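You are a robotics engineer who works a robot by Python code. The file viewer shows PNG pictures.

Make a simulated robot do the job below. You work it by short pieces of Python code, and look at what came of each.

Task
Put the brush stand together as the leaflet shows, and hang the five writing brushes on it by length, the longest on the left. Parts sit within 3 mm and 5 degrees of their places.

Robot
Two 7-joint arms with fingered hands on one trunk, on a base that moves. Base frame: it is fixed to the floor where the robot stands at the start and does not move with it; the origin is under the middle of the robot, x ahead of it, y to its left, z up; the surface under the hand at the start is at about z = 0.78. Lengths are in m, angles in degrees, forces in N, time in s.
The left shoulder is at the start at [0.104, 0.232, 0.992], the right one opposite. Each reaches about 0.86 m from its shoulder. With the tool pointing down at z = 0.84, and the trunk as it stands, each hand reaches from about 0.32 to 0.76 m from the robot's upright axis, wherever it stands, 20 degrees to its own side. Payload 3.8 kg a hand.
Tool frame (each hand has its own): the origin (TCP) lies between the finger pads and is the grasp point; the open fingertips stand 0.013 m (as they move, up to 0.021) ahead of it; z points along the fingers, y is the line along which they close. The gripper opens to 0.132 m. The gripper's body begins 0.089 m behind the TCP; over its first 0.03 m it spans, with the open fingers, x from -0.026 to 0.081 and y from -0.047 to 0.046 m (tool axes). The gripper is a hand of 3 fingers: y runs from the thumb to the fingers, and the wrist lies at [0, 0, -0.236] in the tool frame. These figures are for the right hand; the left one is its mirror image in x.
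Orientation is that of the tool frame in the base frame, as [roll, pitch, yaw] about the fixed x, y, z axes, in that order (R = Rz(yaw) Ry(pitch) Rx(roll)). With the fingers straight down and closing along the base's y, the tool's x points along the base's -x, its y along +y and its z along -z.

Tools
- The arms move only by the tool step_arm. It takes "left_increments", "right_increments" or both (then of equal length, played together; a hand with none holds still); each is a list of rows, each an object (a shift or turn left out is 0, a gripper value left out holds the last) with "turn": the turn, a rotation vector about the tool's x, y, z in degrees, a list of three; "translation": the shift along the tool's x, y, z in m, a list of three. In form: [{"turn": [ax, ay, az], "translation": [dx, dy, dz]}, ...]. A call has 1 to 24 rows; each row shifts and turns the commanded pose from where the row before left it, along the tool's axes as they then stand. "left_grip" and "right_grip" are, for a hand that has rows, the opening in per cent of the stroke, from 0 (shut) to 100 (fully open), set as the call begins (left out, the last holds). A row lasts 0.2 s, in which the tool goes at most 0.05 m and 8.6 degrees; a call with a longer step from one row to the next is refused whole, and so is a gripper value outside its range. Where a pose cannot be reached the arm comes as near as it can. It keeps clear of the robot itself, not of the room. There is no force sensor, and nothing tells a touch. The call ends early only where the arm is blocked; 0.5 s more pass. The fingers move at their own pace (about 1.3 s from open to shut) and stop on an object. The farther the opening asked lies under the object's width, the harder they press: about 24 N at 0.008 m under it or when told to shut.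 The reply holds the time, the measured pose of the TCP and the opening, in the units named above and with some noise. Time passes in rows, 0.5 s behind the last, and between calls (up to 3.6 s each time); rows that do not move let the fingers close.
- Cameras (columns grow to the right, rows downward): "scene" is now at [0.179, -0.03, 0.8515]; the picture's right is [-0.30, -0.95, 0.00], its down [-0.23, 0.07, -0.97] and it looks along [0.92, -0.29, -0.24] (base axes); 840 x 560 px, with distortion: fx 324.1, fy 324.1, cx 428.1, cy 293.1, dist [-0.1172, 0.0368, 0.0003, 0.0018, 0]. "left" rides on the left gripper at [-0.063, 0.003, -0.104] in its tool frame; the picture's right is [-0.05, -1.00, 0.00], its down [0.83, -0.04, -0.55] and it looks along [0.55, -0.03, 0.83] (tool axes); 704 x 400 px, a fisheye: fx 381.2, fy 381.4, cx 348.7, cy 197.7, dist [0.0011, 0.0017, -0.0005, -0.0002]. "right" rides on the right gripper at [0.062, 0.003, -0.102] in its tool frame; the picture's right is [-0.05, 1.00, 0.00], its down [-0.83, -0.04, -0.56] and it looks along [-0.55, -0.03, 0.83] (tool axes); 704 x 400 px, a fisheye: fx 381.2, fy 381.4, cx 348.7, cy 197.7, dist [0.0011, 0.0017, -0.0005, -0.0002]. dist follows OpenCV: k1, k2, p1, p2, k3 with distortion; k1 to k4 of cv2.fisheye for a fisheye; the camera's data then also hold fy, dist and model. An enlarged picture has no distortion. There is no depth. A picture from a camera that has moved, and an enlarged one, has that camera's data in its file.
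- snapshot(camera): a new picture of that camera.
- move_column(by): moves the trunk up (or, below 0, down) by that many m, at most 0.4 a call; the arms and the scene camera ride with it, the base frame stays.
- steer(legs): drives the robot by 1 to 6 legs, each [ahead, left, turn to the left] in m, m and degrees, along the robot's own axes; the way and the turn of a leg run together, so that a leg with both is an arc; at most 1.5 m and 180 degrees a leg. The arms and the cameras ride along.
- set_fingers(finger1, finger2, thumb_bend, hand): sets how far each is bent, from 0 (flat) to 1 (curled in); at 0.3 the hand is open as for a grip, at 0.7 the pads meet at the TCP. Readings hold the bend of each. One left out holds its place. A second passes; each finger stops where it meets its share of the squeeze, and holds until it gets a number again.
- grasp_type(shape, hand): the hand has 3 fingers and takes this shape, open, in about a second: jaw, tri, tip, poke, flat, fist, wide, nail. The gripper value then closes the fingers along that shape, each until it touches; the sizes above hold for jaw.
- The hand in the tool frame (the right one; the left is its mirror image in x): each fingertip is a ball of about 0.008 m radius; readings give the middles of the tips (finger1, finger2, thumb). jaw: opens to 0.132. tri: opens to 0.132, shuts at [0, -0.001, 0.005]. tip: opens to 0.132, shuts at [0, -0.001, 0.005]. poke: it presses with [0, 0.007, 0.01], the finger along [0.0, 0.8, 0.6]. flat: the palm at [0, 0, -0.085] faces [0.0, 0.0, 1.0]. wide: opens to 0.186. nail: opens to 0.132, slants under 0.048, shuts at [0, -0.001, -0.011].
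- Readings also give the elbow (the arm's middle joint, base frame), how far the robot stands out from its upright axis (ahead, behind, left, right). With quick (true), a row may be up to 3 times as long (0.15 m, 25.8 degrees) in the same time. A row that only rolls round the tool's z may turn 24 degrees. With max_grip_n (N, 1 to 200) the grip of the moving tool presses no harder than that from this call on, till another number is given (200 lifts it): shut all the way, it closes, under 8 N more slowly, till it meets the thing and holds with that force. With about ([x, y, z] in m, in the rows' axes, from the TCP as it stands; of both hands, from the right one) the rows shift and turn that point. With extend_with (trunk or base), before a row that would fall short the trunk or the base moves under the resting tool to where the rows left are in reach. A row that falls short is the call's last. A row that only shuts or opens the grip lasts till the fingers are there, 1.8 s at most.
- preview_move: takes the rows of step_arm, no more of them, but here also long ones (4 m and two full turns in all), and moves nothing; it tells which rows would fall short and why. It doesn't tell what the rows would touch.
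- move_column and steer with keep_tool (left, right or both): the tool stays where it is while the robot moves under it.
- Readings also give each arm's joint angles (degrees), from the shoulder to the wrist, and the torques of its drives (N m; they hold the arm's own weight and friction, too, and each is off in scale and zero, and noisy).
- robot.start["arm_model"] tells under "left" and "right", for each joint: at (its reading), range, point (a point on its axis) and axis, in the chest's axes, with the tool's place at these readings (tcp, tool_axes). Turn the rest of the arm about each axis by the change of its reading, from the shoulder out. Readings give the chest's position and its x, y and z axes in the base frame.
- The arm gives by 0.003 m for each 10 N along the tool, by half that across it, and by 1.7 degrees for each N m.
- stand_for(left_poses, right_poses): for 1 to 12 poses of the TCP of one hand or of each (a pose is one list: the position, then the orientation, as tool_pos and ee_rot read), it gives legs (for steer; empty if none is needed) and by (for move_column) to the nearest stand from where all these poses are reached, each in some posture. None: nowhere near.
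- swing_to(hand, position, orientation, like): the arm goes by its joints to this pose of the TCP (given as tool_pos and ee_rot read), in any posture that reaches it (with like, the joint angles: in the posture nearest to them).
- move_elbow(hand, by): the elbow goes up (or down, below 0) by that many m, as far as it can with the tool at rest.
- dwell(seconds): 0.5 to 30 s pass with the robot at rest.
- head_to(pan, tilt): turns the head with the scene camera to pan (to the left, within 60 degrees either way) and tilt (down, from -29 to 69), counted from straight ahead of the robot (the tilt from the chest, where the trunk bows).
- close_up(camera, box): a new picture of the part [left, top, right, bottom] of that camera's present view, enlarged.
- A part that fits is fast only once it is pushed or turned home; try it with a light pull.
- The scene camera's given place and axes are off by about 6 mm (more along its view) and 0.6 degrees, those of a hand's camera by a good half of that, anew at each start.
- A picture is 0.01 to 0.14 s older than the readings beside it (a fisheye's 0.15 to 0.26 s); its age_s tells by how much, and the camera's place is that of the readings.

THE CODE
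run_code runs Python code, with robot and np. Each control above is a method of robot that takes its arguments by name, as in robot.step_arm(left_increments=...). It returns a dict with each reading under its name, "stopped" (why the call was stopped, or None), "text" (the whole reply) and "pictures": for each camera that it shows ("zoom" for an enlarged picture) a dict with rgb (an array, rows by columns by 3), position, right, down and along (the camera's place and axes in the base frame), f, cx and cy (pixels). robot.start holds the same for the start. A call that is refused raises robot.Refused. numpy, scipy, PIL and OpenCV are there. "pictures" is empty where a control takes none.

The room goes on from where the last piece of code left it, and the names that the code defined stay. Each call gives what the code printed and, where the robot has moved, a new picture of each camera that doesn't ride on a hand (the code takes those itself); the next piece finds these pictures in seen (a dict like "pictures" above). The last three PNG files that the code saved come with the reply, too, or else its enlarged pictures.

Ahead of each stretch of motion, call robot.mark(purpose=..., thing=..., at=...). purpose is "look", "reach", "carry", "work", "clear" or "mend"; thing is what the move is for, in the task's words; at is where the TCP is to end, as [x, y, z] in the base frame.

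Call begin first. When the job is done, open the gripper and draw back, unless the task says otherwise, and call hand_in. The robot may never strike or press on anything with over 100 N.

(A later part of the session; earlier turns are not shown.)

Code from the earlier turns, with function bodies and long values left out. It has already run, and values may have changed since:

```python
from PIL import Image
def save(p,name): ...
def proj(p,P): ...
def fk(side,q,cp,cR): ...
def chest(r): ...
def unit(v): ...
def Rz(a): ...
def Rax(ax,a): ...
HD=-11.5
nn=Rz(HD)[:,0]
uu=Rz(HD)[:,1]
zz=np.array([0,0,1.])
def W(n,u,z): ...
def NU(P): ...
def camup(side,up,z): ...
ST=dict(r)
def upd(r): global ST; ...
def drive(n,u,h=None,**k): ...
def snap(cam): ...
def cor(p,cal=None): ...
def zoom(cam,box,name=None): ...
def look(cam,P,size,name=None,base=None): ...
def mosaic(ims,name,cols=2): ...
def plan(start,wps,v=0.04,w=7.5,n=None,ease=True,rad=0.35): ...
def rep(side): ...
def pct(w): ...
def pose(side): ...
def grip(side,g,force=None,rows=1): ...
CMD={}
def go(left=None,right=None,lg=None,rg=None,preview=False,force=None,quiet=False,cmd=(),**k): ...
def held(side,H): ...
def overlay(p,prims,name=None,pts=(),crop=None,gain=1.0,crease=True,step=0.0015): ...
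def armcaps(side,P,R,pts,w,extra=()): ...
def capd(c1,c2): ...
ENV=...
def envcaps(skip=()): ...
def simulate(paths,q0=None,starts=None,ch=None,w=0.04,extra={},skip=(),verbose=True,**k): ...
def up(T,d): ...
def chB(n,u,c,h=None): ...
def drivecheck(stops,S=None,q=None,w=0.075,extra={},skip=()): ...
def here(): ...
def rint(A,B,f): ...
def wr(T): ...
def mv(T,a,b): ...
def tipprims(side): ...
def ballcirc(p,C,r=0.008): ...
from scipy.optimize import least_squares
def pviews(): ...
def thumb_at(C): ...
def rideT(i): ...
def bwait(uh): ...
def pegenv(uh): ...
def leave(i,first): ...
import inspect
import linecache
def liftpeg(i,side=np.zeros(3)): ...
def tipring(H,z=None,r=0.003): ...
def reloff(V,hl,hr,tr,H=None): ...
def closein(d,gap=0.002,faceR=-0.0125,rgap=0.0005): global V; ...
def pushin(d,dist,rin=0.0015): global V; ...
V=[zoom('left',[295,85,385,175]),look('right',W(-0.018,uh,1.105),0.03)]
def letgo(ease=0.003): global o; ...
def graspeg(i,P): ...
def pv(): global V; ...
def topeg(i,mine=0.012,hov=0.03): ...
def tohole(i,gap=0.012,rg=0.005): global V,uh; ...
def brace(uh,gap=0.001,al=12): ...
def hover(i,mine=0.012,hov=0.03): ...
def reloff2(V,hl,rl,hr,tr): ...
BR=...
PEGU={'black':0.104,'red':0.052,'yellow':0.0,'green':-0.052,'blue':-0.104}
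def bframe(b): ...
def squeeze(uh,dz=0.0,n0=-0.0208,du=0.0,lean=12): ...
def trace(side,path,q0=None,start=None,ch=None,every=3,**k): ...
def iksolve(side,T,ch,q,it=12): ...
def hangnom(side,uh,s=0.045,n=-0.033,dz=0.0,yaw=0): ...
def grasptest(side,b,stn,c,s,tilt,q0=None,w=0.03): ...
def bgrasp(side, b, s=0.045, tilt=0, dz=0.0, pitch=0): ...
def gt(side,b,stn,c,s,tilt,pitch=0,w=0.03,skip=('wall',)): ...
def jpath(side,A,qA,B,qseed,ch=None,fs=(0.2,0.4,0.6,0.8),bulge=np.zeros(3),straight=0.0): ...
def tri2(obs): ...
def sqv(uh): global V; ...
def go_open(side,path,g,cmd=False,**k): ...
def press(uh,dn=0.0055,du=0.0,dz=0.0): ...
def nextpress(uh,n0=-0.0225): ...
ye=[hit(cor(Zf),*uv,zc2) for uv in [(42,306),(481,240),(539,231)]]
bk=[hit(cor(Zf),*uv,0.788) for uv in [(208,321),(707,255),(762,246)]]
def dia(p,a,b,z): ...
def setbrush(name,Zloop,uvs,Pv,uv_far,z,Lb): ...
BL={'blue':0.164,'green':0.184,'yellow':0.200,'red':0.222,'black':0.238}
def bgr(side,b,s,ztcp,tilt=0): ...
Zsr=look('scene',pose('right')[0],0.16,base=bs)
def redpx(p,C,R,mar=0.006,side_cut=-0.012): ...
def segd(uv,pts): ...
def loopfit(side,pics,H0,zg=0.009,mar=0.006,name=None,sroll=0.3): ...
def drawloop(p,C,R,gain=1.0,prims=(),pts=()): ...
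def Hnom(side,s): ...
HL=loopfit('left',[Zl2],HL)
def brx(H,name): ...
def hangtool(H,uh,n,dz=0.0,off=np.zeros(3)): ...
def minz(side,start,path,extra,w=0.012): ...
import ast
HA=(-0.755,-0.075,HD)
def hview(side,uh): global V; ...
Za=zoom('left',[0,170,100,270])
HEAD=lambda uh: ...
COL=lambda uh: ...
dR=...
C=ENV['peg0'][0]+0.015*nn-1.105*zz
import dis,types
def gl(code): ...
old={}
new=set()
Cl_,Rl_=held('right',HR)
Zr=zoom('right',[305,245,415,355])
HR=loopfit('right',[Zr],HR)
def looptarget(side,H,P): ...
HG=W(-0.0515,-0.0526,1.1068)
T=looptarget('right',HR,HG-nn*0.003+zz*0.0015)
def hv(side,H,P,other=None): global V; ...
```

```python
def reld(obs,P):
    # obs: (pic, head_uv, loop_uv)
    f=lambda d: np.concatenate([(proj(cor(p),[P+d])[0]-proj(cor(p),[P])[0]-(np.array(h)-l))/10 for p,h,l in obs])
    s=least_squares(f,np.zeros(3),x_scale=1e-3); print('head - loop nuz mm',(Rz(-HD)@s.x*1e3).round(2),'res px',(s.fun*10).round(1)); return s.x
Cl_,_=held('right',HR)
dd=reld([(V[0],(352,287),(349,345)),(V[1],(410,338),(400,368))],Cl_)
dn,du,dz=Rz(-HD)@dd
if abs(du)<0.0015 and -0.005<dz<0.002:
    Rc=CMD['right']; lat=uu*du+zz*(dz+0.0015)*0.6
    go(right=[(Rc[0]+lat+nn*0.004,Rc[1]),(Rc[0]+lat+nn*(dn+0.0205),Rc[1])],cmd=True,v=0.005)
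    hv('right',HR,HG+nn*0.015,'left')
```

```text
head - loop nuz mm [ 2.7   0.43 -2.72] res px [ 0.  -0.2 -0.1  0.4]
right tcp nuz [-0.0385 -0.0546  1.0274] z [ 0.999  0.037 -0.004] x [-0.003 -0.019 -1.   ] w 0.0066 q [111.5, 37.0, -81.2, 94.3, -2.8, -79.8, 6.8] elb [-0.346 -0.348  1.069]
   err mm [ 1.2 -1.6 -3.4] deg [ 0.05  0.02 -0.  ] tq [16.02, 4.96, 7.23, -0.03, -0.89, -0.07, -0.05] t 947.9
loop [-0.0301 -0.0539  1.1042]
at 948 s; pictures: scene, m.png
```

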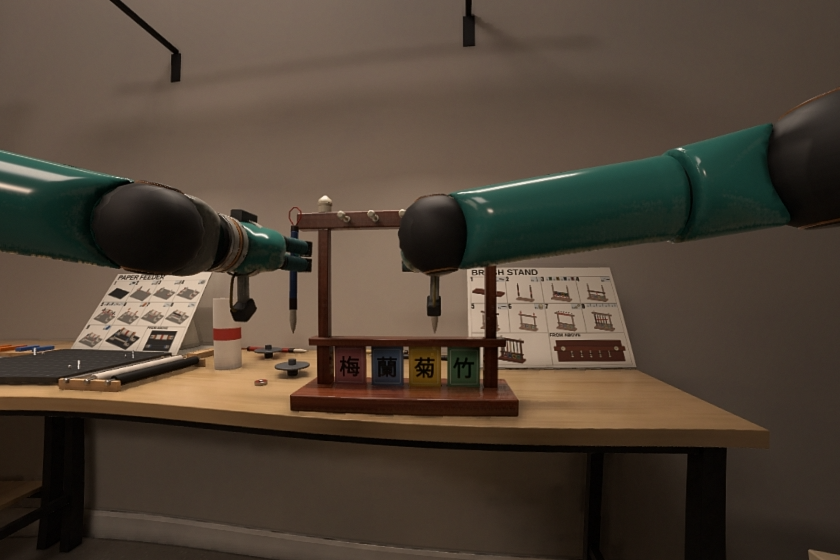

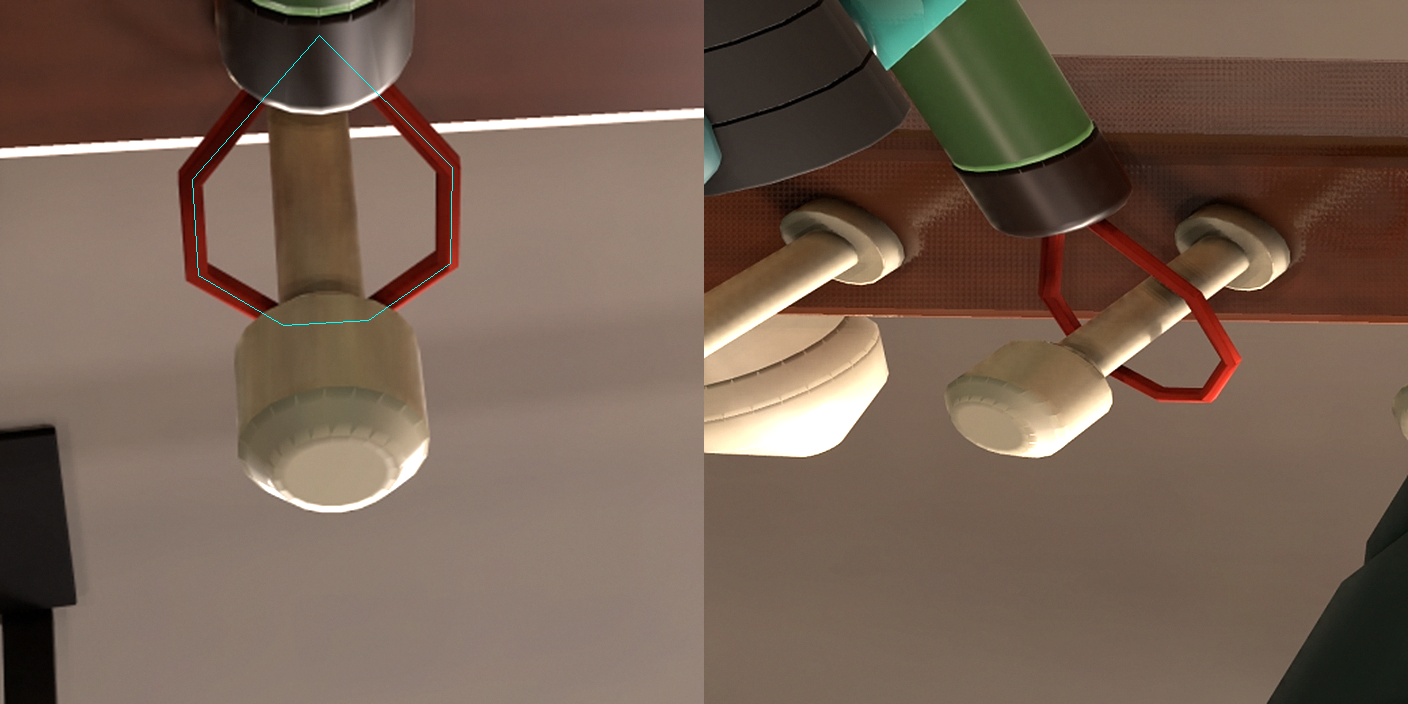

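```python
Zt=zoom('scene',[555,328,625,372]); im=overlay(Zt,[],gain=1.6); im=im.crop((100,100,760,500)).resize((1320,800),Image.LANCZOS); im.save('x.png')
im2=overlay(Zsr,[],gain=1.8).crop((60,80,520,220)).resize((1610,490),Image.LANCZOS); im2.save('y.png')
```

```text
at 948 s; pictures: x.png, y.png
```

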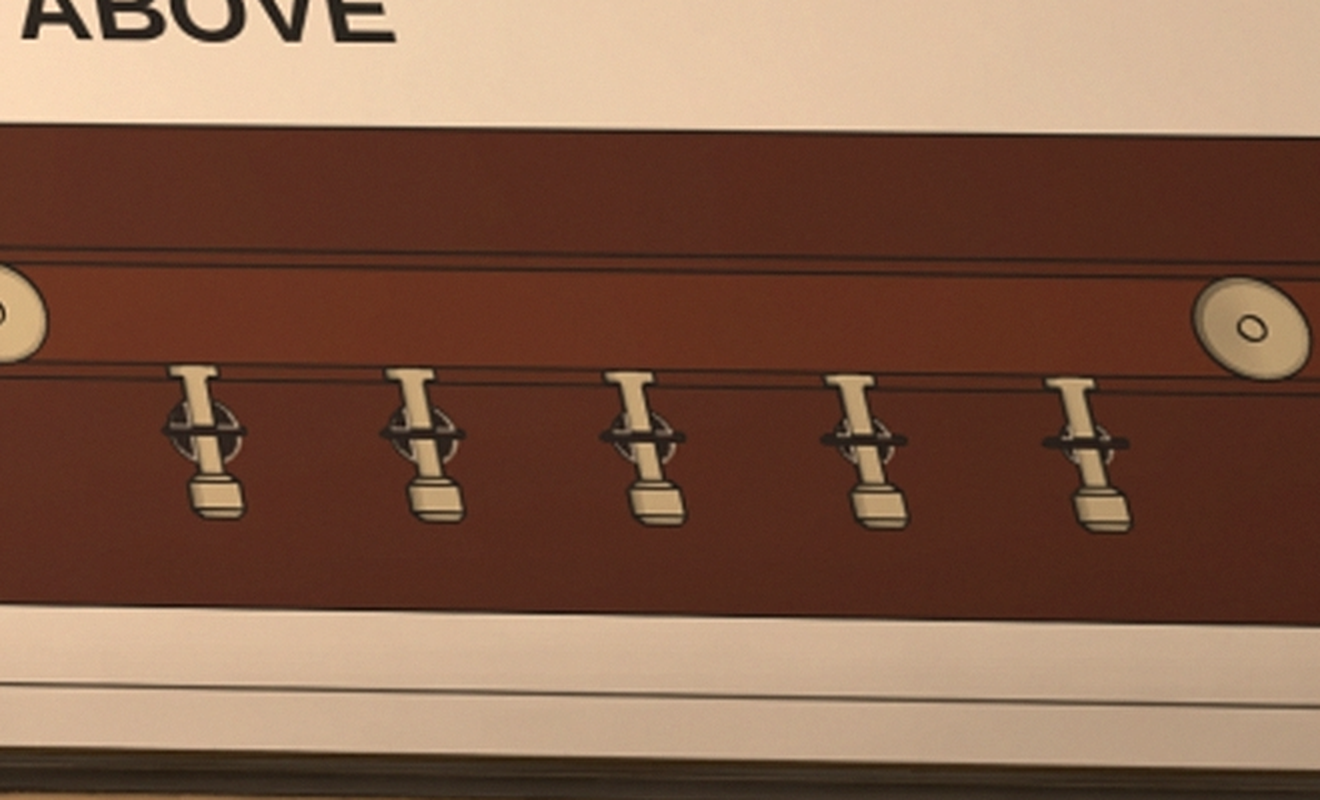

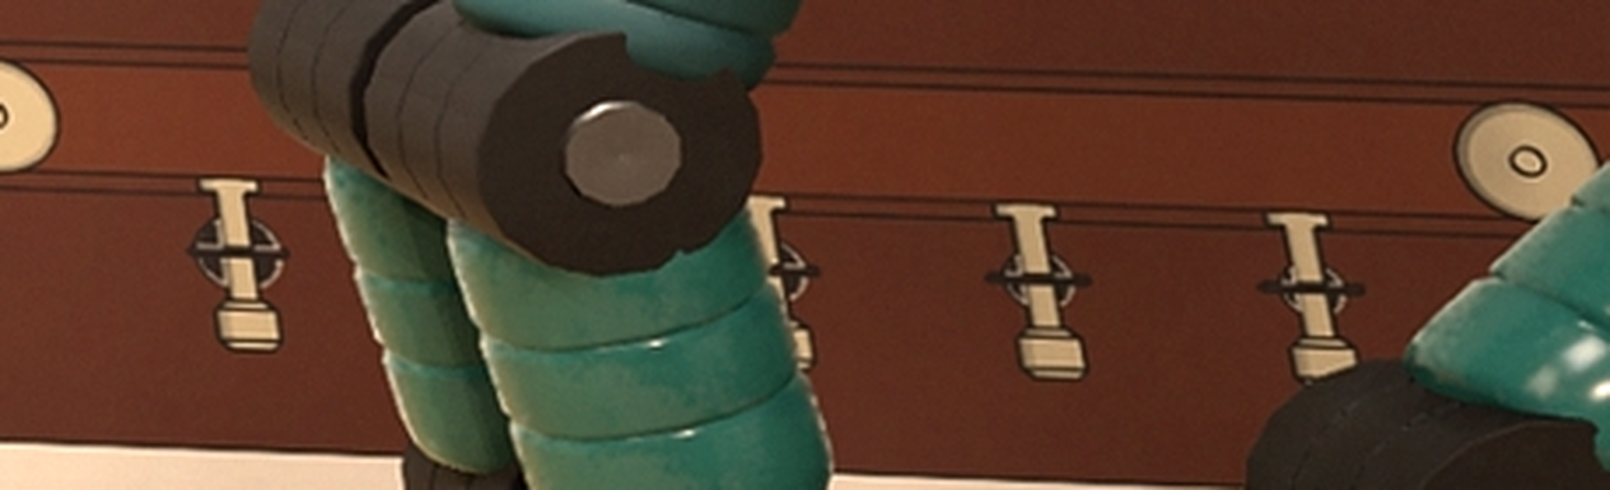

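```python
HEADg=Cl_+dd
def seat(side,H,head,other=None,gap=0.0008):
    T=looptarget(side,H,head+nn*0.022-zz*(0.0062-gap))
    go(**{side:[T]},v=0.004)
    print('loop - head mm',((Rz(-HD)@(held(side,H)[0]-head))*1e3).round(1))
    hv(side,H,head+nn*0.015,other)
seat('right',HR,HEADg,'left')
```

```text
right tcp nuz [-0.038  -0.052   1.0208] z [ 0.999  0.037 -0.003] x [-0.002 -0.019 -1.   ] w 0.0066 q [111.0, 36.4, -81.5, 93.4, -3.4, -79.4, 7.1] elb [-0.347 -0.349  1.066]
   err mm [-1.1  0.9 -0.2] deg [-0.01 -0.05 -0.01] tq [16.12, 4.58, 7.07, 0.06, -1.0, -0.06, -0.02] t 948.9
loop - head mm [20.9  0.9 -5.6]
loop [-0.0297 -0.0512  1.0977]
at 949 s; pictures: scene, m.png
```

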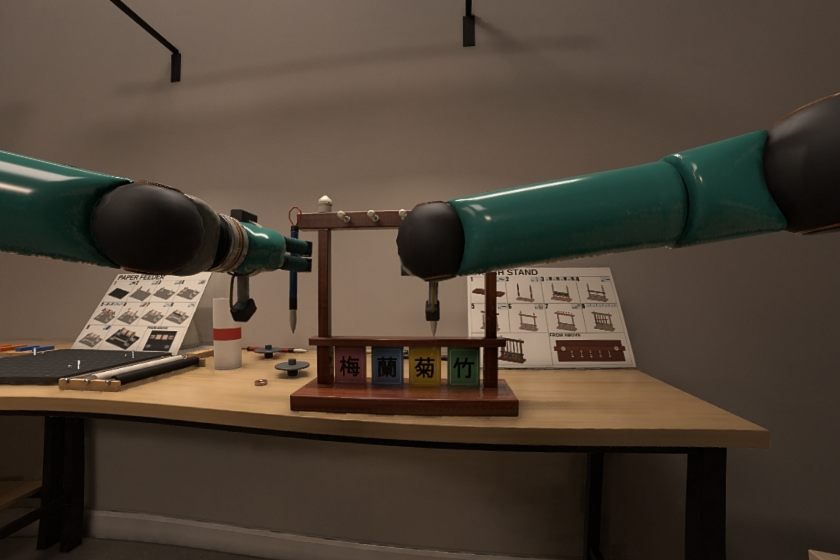

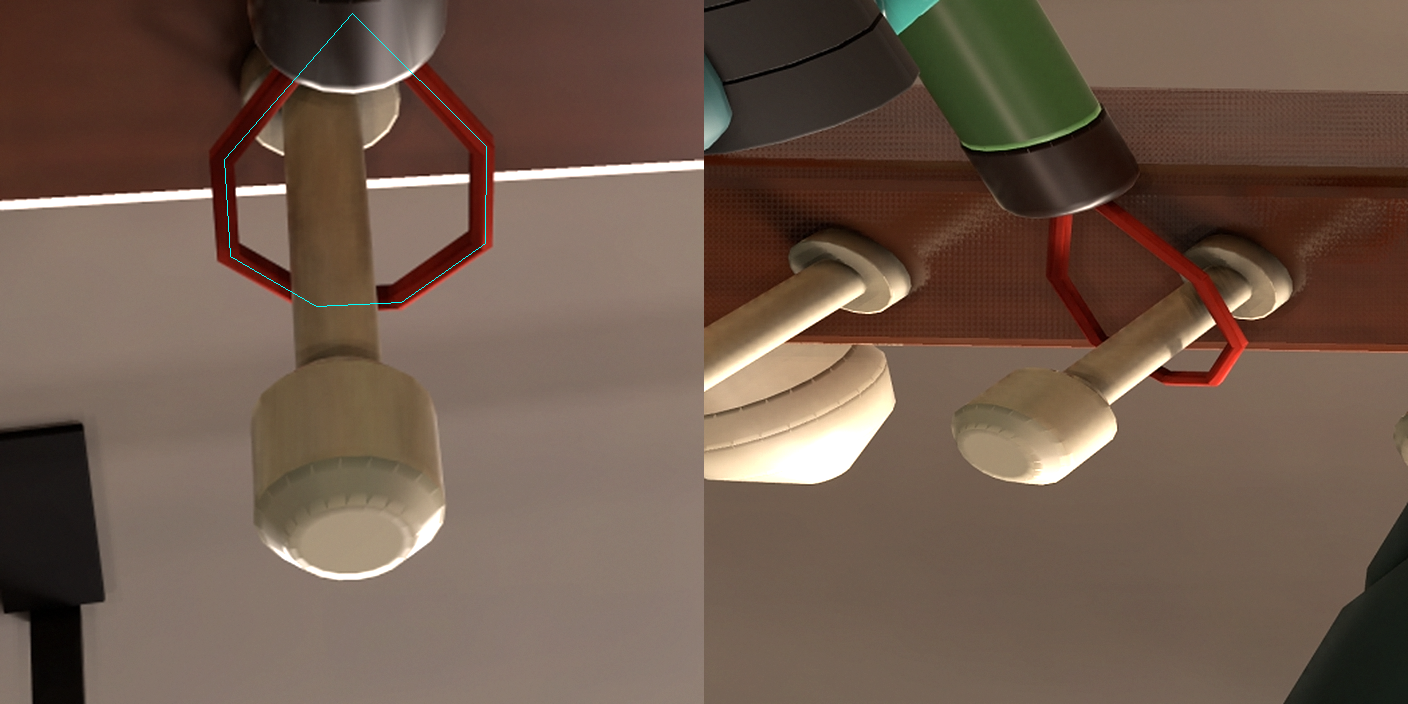

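```python
reld([(V[0],(351,538),(355,210)),(V[1],(293,453),(448,313))],held('right',HR)[0])
def release(side,name,dist=0.045):
    Tc=CMD[side]; o_=(Tc[0]-nn*dist,Tc[1])
    robot.mark(purpose='clear',thing=name+' brush',at=o_[0].tolist())
    grip(side,pct(0.026))
    go(**{side:[o_]},cmd=True,v=0.015)
    ENV['hung_'+name]=(W(-0.029,PEGU[name],1.08),W(-0.029,PEGU[name],1.08-BL[name]),0.009)
release('right','green')
V=[look('right',W(-0.03,-0.052,1.08),0.09),look('left',W(-0.035,-0.052,1.10),0.06)]
mosaic([overlay(z,[],gain=1.4) for z in V],'m.png',2)
```

```text
head - loop nuz mm [-22.39  -1.82   4.07] res px [-0.5  1.8  1.1 -3.3]
right width 0.0248 [[0.0123, 0.0209, 0.0049], [-0.0123, 0.0216, 0.0058], [-0.0002, -0.0217, 0.0049]] [0.62, 0.62, 0.63]
right tcp nuz [-0.0819 -0.0524  1.0208] z [ 0.999  0.037 -0.002] x [-0.001 -0.019 -1.   ] w 0.0254 q [110.4, 37.7, -81.9, 103.2, -3.7, -87.8, 7.1] elb [-0.351 -0.356  1.065]
   err mm [ 0.1  0.5 -0.3] deg [ 0.02 -0.08  0.03] tq [15.25, 4.12, 7.27, 0.06, -0.9, -0.23, -0.1] t 951.7
at 952 s; pictures: scene, m.png
```

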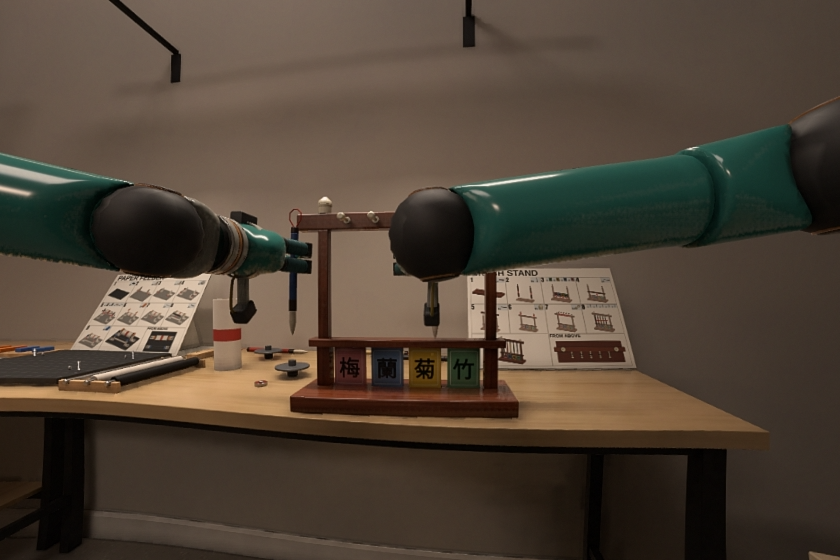

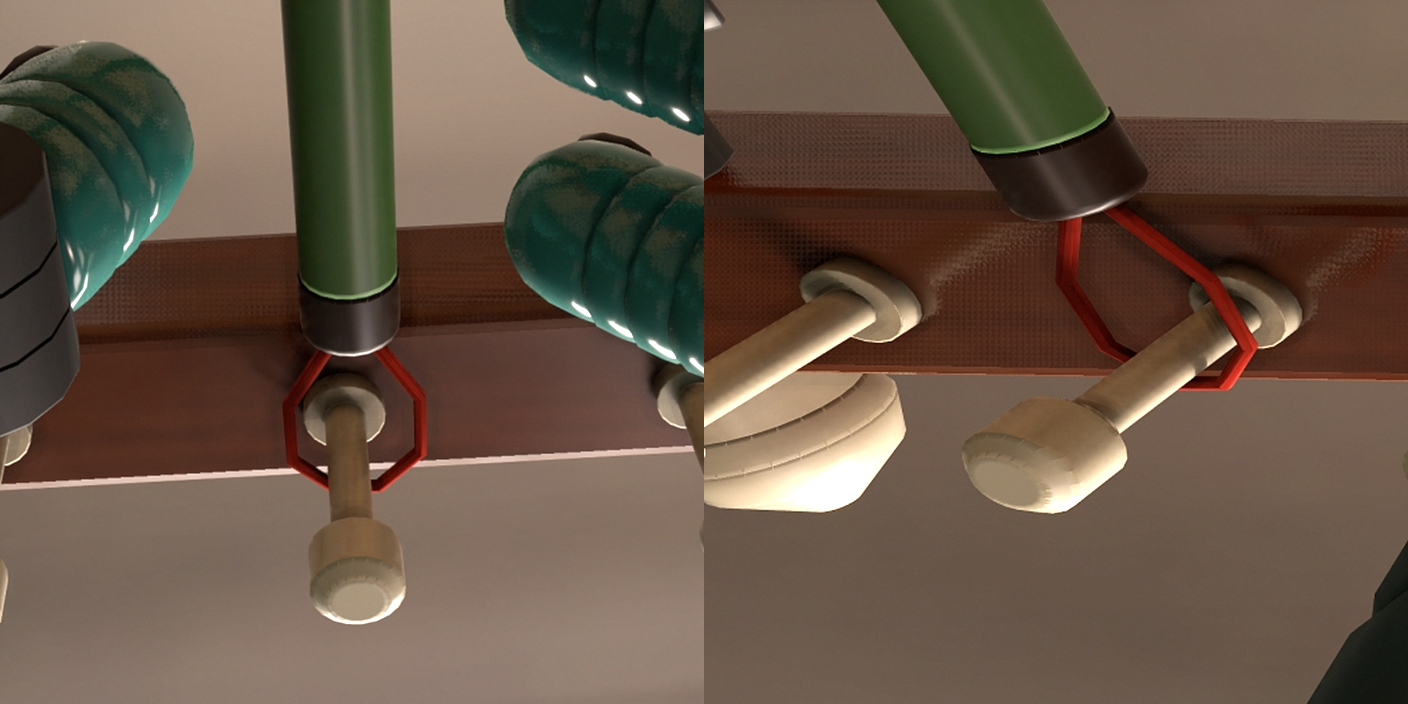

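```python
Zl=zoom('left',[280,240,390,350]); HL=loopfit('left',[Zl],HL); EX={'left':brx(HL,'blue')}
Ls=hangtool(HL,-0.104,-0.066,0.001); Lpre=hangtool(HL,-0.075,-0.10,0.0)
Rc=CMD['right']; Rview=(W(-0.105,-0.30,1.02),Rc[1])
pl=[Lpre,Ls]; pr=[(Rc[0]-nn*0.02-uu*0.05,Rc[1]),Rview]
robot.mark(purpose='carry',thing='blue brush',at=hangtool(HL,-0.104,-0.029,-0.007)[0].tolist())
s=simulate({'left':pl,'right':pr},w={'left':0.012,'right':0.026},extra=EX,skip=('peg-104',),v=0.03)
if s['env'][0]>0.012 and s['err']<0.001 and s['self'][0]>0.04:
    go(left=pl,right=pr,v=0.03)
    hv('left',HL,HEAD(-0.104)-nn*0.008,'right')
```

```text
left n [511] loop in tool mm [70.4  -4.18  8.39] axis y,z deg [-2.84 -0.26] roll deg 1.2 rms 1.02 [-0.7 -0.2  0.1  0. ]
n 11 ikerr 0.0001 env (np.float64(0.034), 'left', 'loop', 'peg-52', 7) self (np.float64(0.075), 'f2c', 'f2c', 8) margin {'left': (17, 4), 'right': (17, 4)} {'left': ([106.0, 34.0, -72.0, 100.0, -7.0, -87.0, -4.0], [-0.35, 0.2, 1.04]), 'right': ([100.0, 81.0, -83.0, 127.0, -10.0, -68.0, 16.0], [-0.47, -0.57, 1.1])}
left tcp nuz [-0.0727 -0.104   1.0362] z [ 1.    -0.021 -0.006] x [ 0.005 -0.047  0.999] w 0.008 q [104.3, 33.3, -71.7, 98.9, -7.5, -86.2, -3.7] elb [-0.351  0.195  1.035]
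   err mm [ 2.   0.5 -0.4] deg [-0.14  0.08 -0.02] tq [16.56, 4.29, 6.67, 1.01, -0.95, 0.1, 0.02] t 954.3
right tcp nuz [-0.1056 -0.3013  1.0209] z [ 0.999  0.038 -0.005] x [-0.005 -0.019 -1.   ] w 0.0254 q [98.7, 81.3, -81.7, 126.2, -10.9, -67.2, 15.8] elb [-0.47  -0.566  1.102]
   err mm [-0.6 -1.3  0.9] deg [-0.01  0.1   0.06] tq [10.95, 5.51, 6.89, -0.01, -0.81, -0.31, -0.06] t 954.3
loop [-0.0639 -0.1034  1.1066]
at 954 s; pictures: scene, m.png
```

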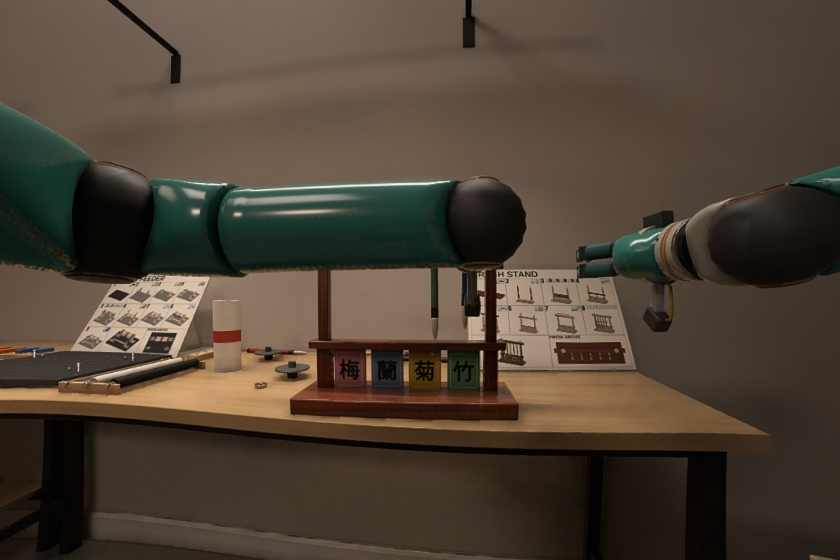

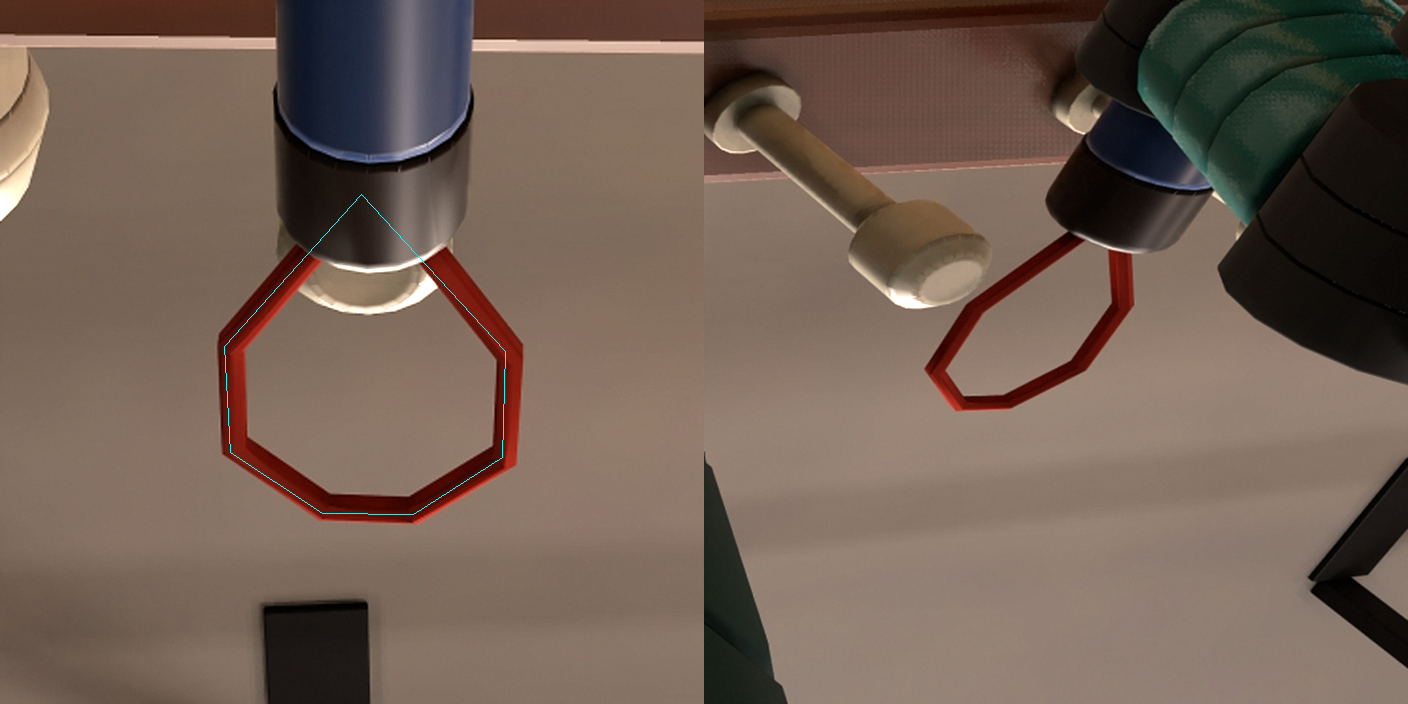

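```python
def thread(side,H,dd,name,other):
    Tc=CMD[side]; dn=dd@nn; lat=dd-nn*dn+zz*0.0015
    P1=Tc[0]+lat+nn*max(0.0,dn-0.004); P2=Tc[0]+lat+nn*(dn+0.016); P3=Tc[0]+lat+nn*(dn+0.022)-zz*0.002; P4=Tc[0]+lat+nn*(dn+0.022)-zz*0.0067
    go(**{side:[(P,Tc[1]) for P in (P1,P2,P3,P4)]},cmd=True,v=0.005,rad=0.25)
    hv(side,H,HEAD(PEGU[name])+nn*0.012,other)
dd=reld([(V[0],(368,271),(370,409)),(V[1],(248,283),(320,343))],held('left',HL)[0])
if np.abs((Rz(-HD)@dd)[1:]).max()<0.006: thread('left',HL,dd,'blue','right')
```

```text
head - loop nuz mm [11.05 -0.63 -0.96] res px [ 0.1  2.9 -0.6 -5.4]
left tcp nuz [-0.0392 -0.105   1.03  ] z [ 1.    -0.021 -0.007] x [ 0.006 -0.049  0.999] w 0.008 q [104.2, 32.0, -71.4, 91.2, -8.0, -79.8, -3.2] elb [-0.351  0.188  1.033]
   err mm [ 2.5  0.2 -0.4] deg [-0.02  0.13 -0.01] tq [16.94, 3.59, 6.38, 1.12, -1.02, -0.09, 0.04] t 956.4
loop [-0.0303 -0.1044  1.1004]
at 956 s; pictures: scene, m.png
```

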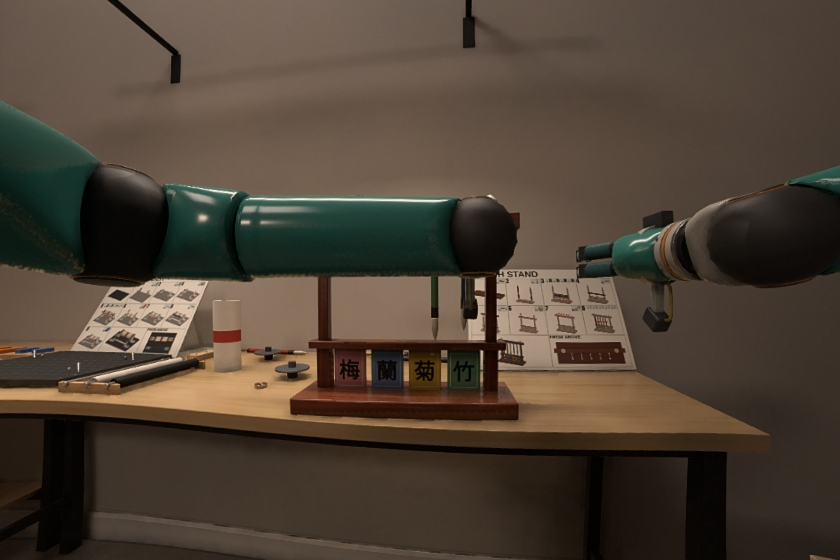

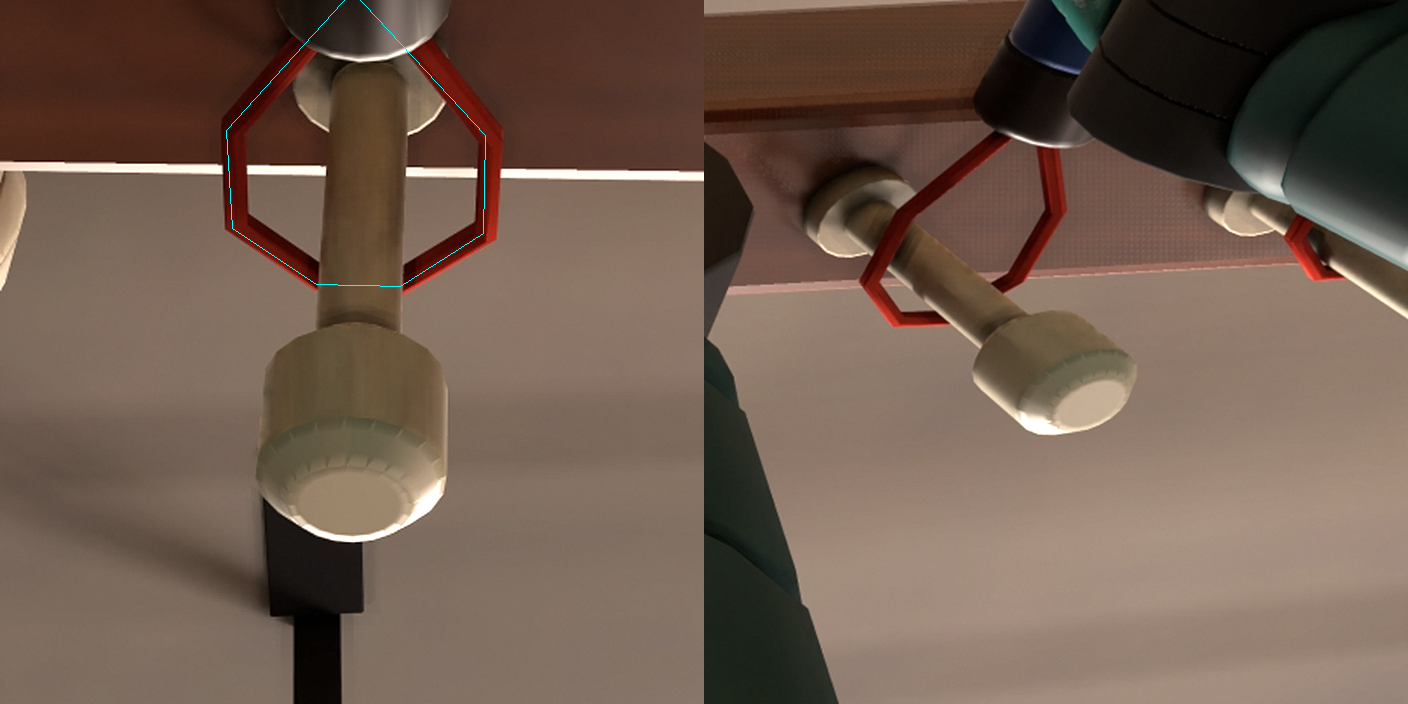

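```python
dd=reld([(V[0],(352,502),(364,188)),(V[1],(385,404),(253,253))],held('left',HL)[0]); dn,du,dz=Rz(-HD)@dd
if abs(dn+0.022)<0.0025 and dz>0.003:
    release('left','blue')
    V=[look('left',W(-0.03,-0.104,1.08),0.09),look('right',W(-0.035,-0.085,1.10),0.09)]
    mosaic([overlay(z,[],gain=1.4) for z in V],'m.png',2)
```

```text
head - loop nuz mm [-22.15   0.22   4.19] res px [ 0.3  1.2 -0.7 -2.1]
left width 0.0258 [[-0.0119, 0.0206, 0.0049], [0.0118, 0.0195, 0.0051], [-0.0002, -0.022, 0.0031]] [0.62, 0.63, 0.62]
left tcp nuz [-0.0837 -0.1044  1.0312] z [ 1.    -0.02  -0.007] x [ 0.006 -0.048  0.999] w 0.0262 q [103.3, 33.2, -71.9, 101.1, -8.4, -88.3, -3.7] elb [-0.354  0.197  1.031]
   err mm [3.  0.7 0.8] deg [-0.1   0.16  0.03] tq [16.13, 4.02, 6.51, 0.68, -0.99, -0.01, 0.0] t 958.8
at 959 s; pictures: scene, m.png
```

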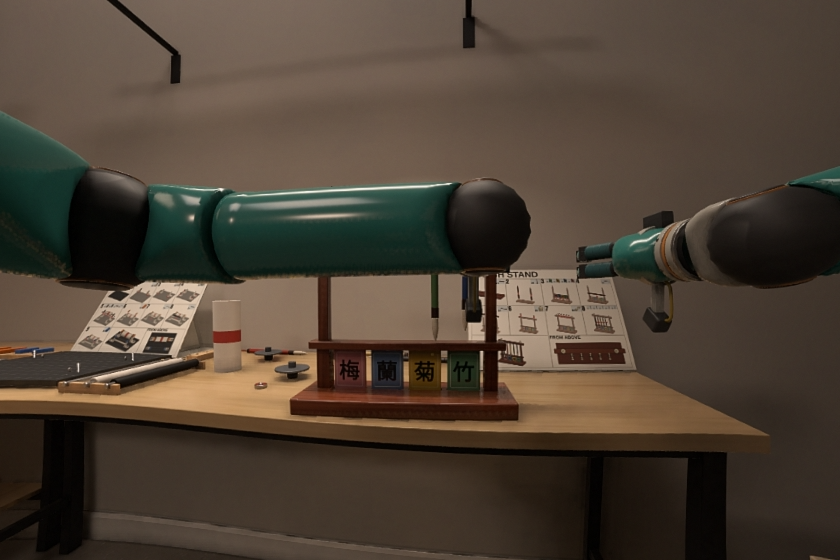

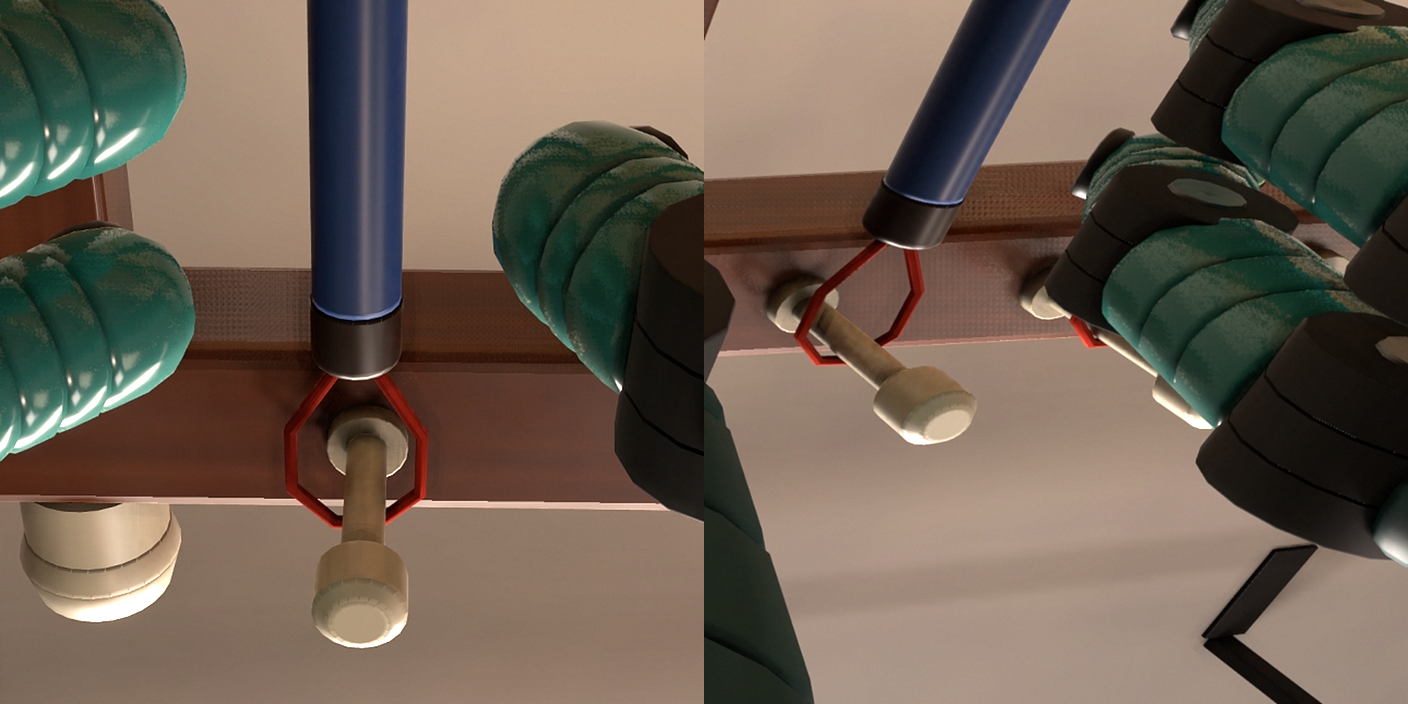

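```python
BR['black']=((W(0.366,0.156,0.7885)+bk[0])/2,(W(0.338,-0.082,0.7885)+bk[1])/2); BR['yellow']=((W(0.430,0.245,0.787)+ye[0])/2,(W(0.418,0.044,0.787)+ye[1])/2)
def elbow_sw(side,Sh,Wr,phi):
    lu,lf=0.326,0.30; d=Wr-Sh; D=np.linalg.norm(d); d=d/D; D=min(D,lu+lf-1e-4); a=(lu*lu-lf*lf+D*D)/(2*D); h=np.sqrt(max(lu*lu-a*a,0))
    out=unit(np.cross(zz,d))*(1 if side=='left' else -1); upv=np.cross(d,out)*(1 if side=='left' else -1)
    return Sh+d*a+h*(out*np.cos(np.radians(phi))+upv*np.sin(np.radians(phi)))
def swivel(side):
    pts=fk(side,ST[side+'_joint angles'],*chest(ST))[2]; T=pose(side); best=min(np.arange(-90,90,1.),key=lambda p:np.linalg.norm(elbow_sw(side,pts[1],wr(T),p)-pts[3])); return best,np.linalg.norm(elbow_sw(side,pts[1],wr(T),best)-pts[3]).round(3)
print(swivel('left'),swivel('right'))
def swcheck(side,poses,ch,w=0.03,extra=(),phis=(-20,0,25),skip=()):
    Sh=fk(side,[90,40,-80,50,90,-70,0],*ch)[2][1]; out={}
    for ph in phis:
        worst=(9,)
        for i,T in enumerate(poses):
            d=capd(armcaps(side,*T,[0,Sh,0,elbow_sw(side,Sh,wr(T),ph)],w,extra),envcaps(skip))
            if d[0]<worst[0]: worst=(round(float(d[0]),3),d[1],d[2],i)
        out[ph]=worst
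    print(out)
BK=(-0.33,0.27,HD-47); chK=chB(BK[0],BK[1],0.1,BK[2])
Gk=bgr('left','black',0.09,0.780+0.0165)
def lean(R,dirv,deg): return Rax(unit(np.cross(-zz,dirv)),deg)@R
for P_ in [(0.26,0.25,0.99),(0.24,0.29,0.99)]:
    Tr=(W(*P_),lean(Gk[1],unit(nn*0.8-uu*0.6),20)); print((Rz(-HD)@Tr[1][:,2]).round(2))
    qr_,e,_=iksolve('left',Tr,chK,[100,70,-65,80,95,-95,-100],6); print(qr_.round(),e)
    path=[(Gk[0]+zz*0.13-nn*0.02+uu*0.04,rint(Tr[1],Gk[1],0.8)),up(Gk,0.045),Gk]
    swcheck('left',plan(Tr,path),chK)
    Rst=(W(HA[0]+0.37,HA[1]-0.29,0.84),camup('right',-nn,-zz)); qs,e,_=iksolve('right',Rst,chest(ST),[90,80,-60,100,95,-90,-10],6); print('stow',qs.round(),e)
    Sr={'left':mv(Tr,BK,here()),'right':Rst}
    for stops in ([BK],[(-0.56,0.17,HD-17),BK]):
        drivecheck(stops,S=Sr,q={'left':qr_,'right':qs},w=0.03)
```

```text
(np.float64(-6.0), np.float64(0.004)) (np.float64(13.0), np.float64(0.003))
[ 0.27 -0.21 -0.94]
[  92.  119.  -59.  124.  101.  -76. -106.] 5.821739783853562e-05
{-20: (0.025, 'upper', 'roll', 2), 0: (0.039, 'thc', 'wall', 10), 25: (0.039, 'thc', 'wall', 10)}
stow [ 82.  96. -57. 135.  93. -81. -28.] 2.7111822370124453e-06
drive [[0.259, 0.499, -47.03]] (np.float64(0.108), 'left:plate', 'tbeam', 1, 19)
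drive [[0.156, 0.272, -17.03], [0.144, 0.209, -30.0]] (np.float64(0.082), 'left:thtip', 'roll', 2, 12)
[ 0.27 -0.21 -0.94]
[  93.  129.  -61.  130.  104.  -72. -110.] 8.511954899374721e-06
{-20: (0.022, 'upper', 'roll', 3), 0: (0.039, 'thc', 'wall', 11), 25: (0.039, 'thc', 'wall', 11)}
stow [ 82.  96. -57. 135.  93. -81. -28.] 2.7111822370124453e-06
drive [[0.259, 0.499, -47.03]] (np.float64(0.105), 'left:cam', 'roll', 1, 26)
drive [[0.156, 0.272, -17.03], [0.144, 0.209, -30.0]] (np.float64(0.071), 'left:thtip', 'roll', 2, 15)
at 959 s; pictures: none, as the robot has not moved
```

```python
TrK=(W(0.27,0.225,0.99),lean(Gk[1],unit(nn*0.8-uu*0.6),20)); Lr=mv(TrK,BK,here()); print(NU(Lr[0]))
Lc=CMD['left']; a=(Lc[0]-nn*0.03+uu*0.03,Lc[1])
pl=[a]+jpath('left',a,ST['left_joint angles'],Lr,[95,110,-58,120,100,-80,-105],straight=0.8)
Rc=CMD['right']; Rst=(W(HA[0]+0.40,HA[1]-0.28,0.84),camup('right',-nn,-zz))
pr=jpath('right',Rc,ST['right_joint angles'],Rst,[85,92,-58,128,93,-85,-20],straight=0.8)
s=simulate({'left':pl,'right':pr},w=0.03); print(minz('left',Lc,pl,()),minz('right',Rc,pr,()))
trace('left',pl); 
drivecheck([BK],S=s['starts'],q=s['q'],w=0.03)
go(left=pl,right=pr,preview=True)
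```

```text
[-0.3122  0.3337  0.99  ]
left from [101.  39. -72. 112.  -9. -94.  -4.] to [  96.  117.  -56.  123.  100.  -78. -104.] 0.0
right from [ 99.  81. -82. 126. -11. -68.  16.] to [ 85.  91. -57. 129.  93. -84. -29.] 0.0
n 16 ikerr 0.0001 env (np.float64(0.052), 'left', 'thtip', 'hung_green', 0) self (np.float64(0.103), 'f2c', 'f2c', 0) margin {'left': (13, 4), 'right': (14, 4)} {'left': ([103.0, 117.0, -63.0, 123.0, 99.0, -79.0, -104.0], [-0.65, 0.47, 1.18]), 'right': ([108.0, 93.0, -86.0, 130.0, 95.0, -76.0, -29.0], [-0.52, -0.59, 1.15])}
(np.float64(0.941), 'f1a', array([-0.23,  0.23,  0.95])) (np.float64(0.825), 'f1a', array([-0.31, -0.36,  0.83]))
0 [-0.102 -0.088  1.031] [102.  37. -72. 108.  -9. -91.  -4.] 0.0 sh-wr 0.414
3 [-0.124  0.006  1.007] [102.  50. -70. 120.   8. -97. -16.] 0.0 sh-wr 0.361
6 [-0.148  0.102  0.984] [102.  64. -68. 127.  28. -97. -30.] 0.0 sh-wr 0.332
9 [-0.195  0.199  0.968] [103.  82. -66. 131.  51. -92. -47.] 0.0 sh-wr 0.313
12 [-0.263  0.287  0.969] [103. 103. -63. 130.  78. -83. -76.] 0.0001 sh-wr 0.318
15 [-0.312  0.334  0.99 ] [ 103.  117.  -63.  123.   99.  -79. -104.] 0.0 sh-wr 0.347
drive [[0.259, 0.499, -47.03]] (np.float64(0.092), 'left:plate', 'tbeam', 1, 18)
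16 rows every row is in reach
left fingertips at the last pose, as now bent (base frame): [[0.016, 0.272, 0.976], [0.027, 0.251, 0.98], [0.056, 0.283, 0.992]]
right fingertips at the last pose, as now bent (base frame): [[-0.142, -0.373, 0.835], [-0.118, -0.377, 0.834], [-0.138, -0.418, 0.835]]
at 959 s; pictures: scene
```

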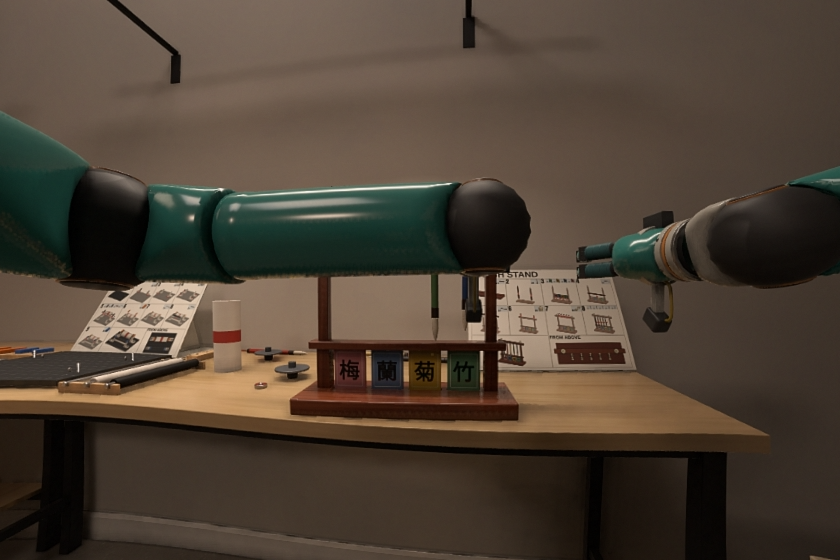

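```python
robot.mark(purpose='reach',thing='black brush',at=Gk[0].tolist())
e=go(left=pl,right=pr,lg=pct(0.032))
BK=(-0.335,0.265,HD-47)
print(swivel('left')); legs,wst=drivecheck([BK],w=0.032)
Zh_=look('scene',W(-0.03,-0.05,1.0),0.42)
if e<0.006 and wst[0]>0.06:
    r=drive(*BK); print(r.get('stopped')); upd(robot.head_to(pan=32.0,tilt=8.0)); rep('left')
save(Zh_,'x.png')
```

```text
left tcp nuz [-0.3146  0.3327  0.9889] z [ 0.334  0.056 -0.941] x [ 0.615 -0.769  0.173] w 0.0325 q [104.0, 116.6, -63.5, 124.2, 98.8, -78.6, -103.4] elb [-0.653  0.467  1.184]
   err mm [-2.4 -1.  -1.1] deg [-0.25  0.13  0.01] tq [5.34, 3.35, 6.0, -1.84, -0.32, 0.12, 0.03] t 962.5
right tcp nuz [-0.3545 -0.355   0.8416] z [ 0.002  0.001 -1.   ] x [-1.     0.002 -0.002] w 0.0254 q [107.1, 93.4, -84.5, 129.6, 94.4, -75.7, -29.9] elb [-0.523 -0.594  1.149]
   err mm [0.5 0.  1.6] deg [ 0.03 -0.09 -0.13] tq [8.32, 3.6, 5.92, -0.66, -0.05, -0.07, -0.07] t 962.5
(np.float64(7.0), np.float64(0.003))
drive [[0.256, 0.492, -47.03]] (np.float64(0.088), 'left:plate', 'tbeam', 1, 18)
base [-0.3352  0.2679] -58.3
None
left tcp nuz [0.2606 0.2184 0.9865] z [ 0.272 -0.207 -0.94 ] x [-0.147 -0.974  0.172] w 0.0325 q [104.0, 116.5, -63.5, 124.2, 98.7, -78.7, -103.2] elb [0.133 0.557 1.185]
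at 969 s; pictures: scene, x.png
```

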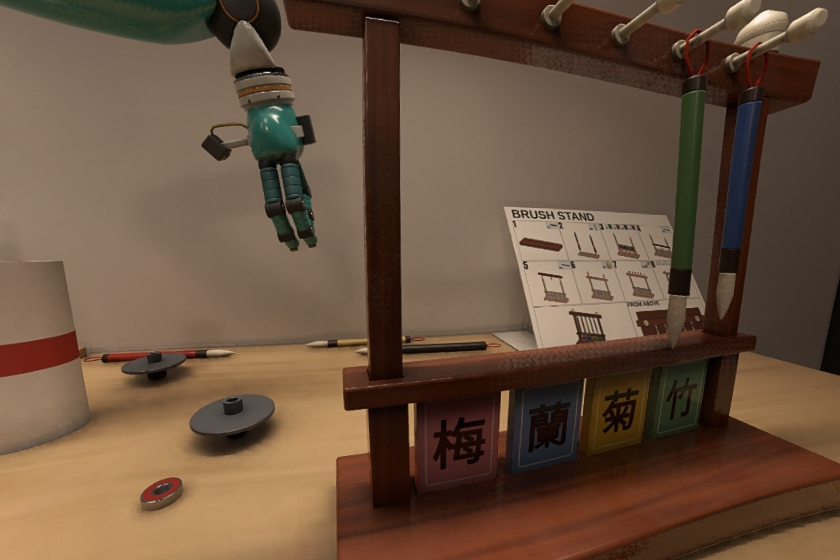

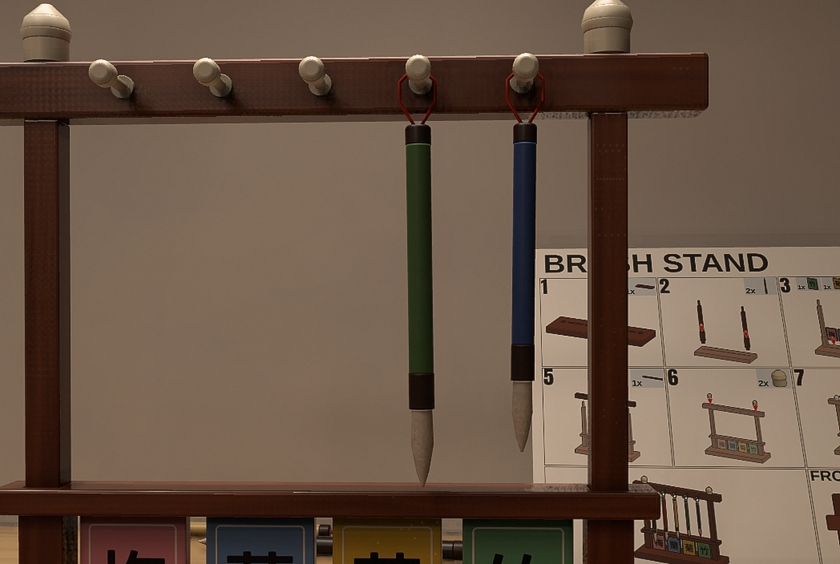

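```python
Gk=bgr('left','black',0.09,0.780+0.0165); L0=pose('left')
path=[(Gk[0]+zz*0.15-nn*0.02+uu*0.06,rint(L0[1],Gk[1],0.55)),(Gk[0]+zz*0.085+uu*0.01,Gk[1]),up(Gk,0.045)]
s=simulate({'left':path+[Gk]},w=0.032,skip=('wall',)); swcheck('left',plan(L0,path+[Gk]),chest(ST),skip=('wall',),phis=(-20,0,25,45))
go(left=path+[Gk],preview=True)
if s['env'][0]>0.035 and s['err']<0.001:
    go(left=path); print(swivel('left'))
    print(capd(armcaps('left',*pose('left'),fk('left',ST['left_joint angles'],*chest(ST))[2],0.032),envcaps()))
    Lv=snap('left'); bs=snap('scene'); Zs=look('scene',Gk[0]+zz*0.02-uu*0.03,0.24,base=bs)
    mosaic([overlay(Lv,[],pts=BR['black']+BR['yellow']),overlay(Zs,[ballcirc(Zs,c_) for c_ in tipprims('left')],gain=1.3)],'m.png',2)
```

```text
n 10 ikerr 0.0002 env (np.float64(0.063), 'left', 'upper', 'tbeam', 7) self (np.float64(0.346), 'upper', 'upper', 3) margin {'left': (23, 6)} {'left': ([100.0, 58.0, -72.0, 56.0, 90.0, -84.0, -120.0], [0.21, 0.27, 1.06])}
{-20: (0.024, 'upper', 'roll', 1), 0: (0.067, 'upper', 'tbeam', 7), 25: (0.058, 'upper', 'tbeam', 9), 45: (0.045, 'upper', 'tbeam', 9)}
10 rows every row is in reach
left fingertips at the last pose, as now bent (base frame): [[0.605, -0.154, 0.793], [0.597, -0.177, 0.793], [0.647, -0.181, 0.794]]
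left tcp nuz [0.3472 0.0078 0.8424] z [ 0.001  0.    -1.   ] x [-0.117 -0.993 -0.   ] w 0.0325 q [103.3, 59.0, -69.2, 56.0, 89.9, -89.9, -119.4] elb [0.204 0.267 1.08 ]
   err mm [-0.  -2.3  0.9] deg [ 0.   -0.05  0.18] tq [16.39, 6.86, 5.2, 0.24, -0.08, 0.06, 0.04] t 970.8
(np.float64(0.0), np.float64(0.005))
(np.float64(0.03822837993192252), 'thc', 'wall')
at 971 s; pictures: scene, m.png
```

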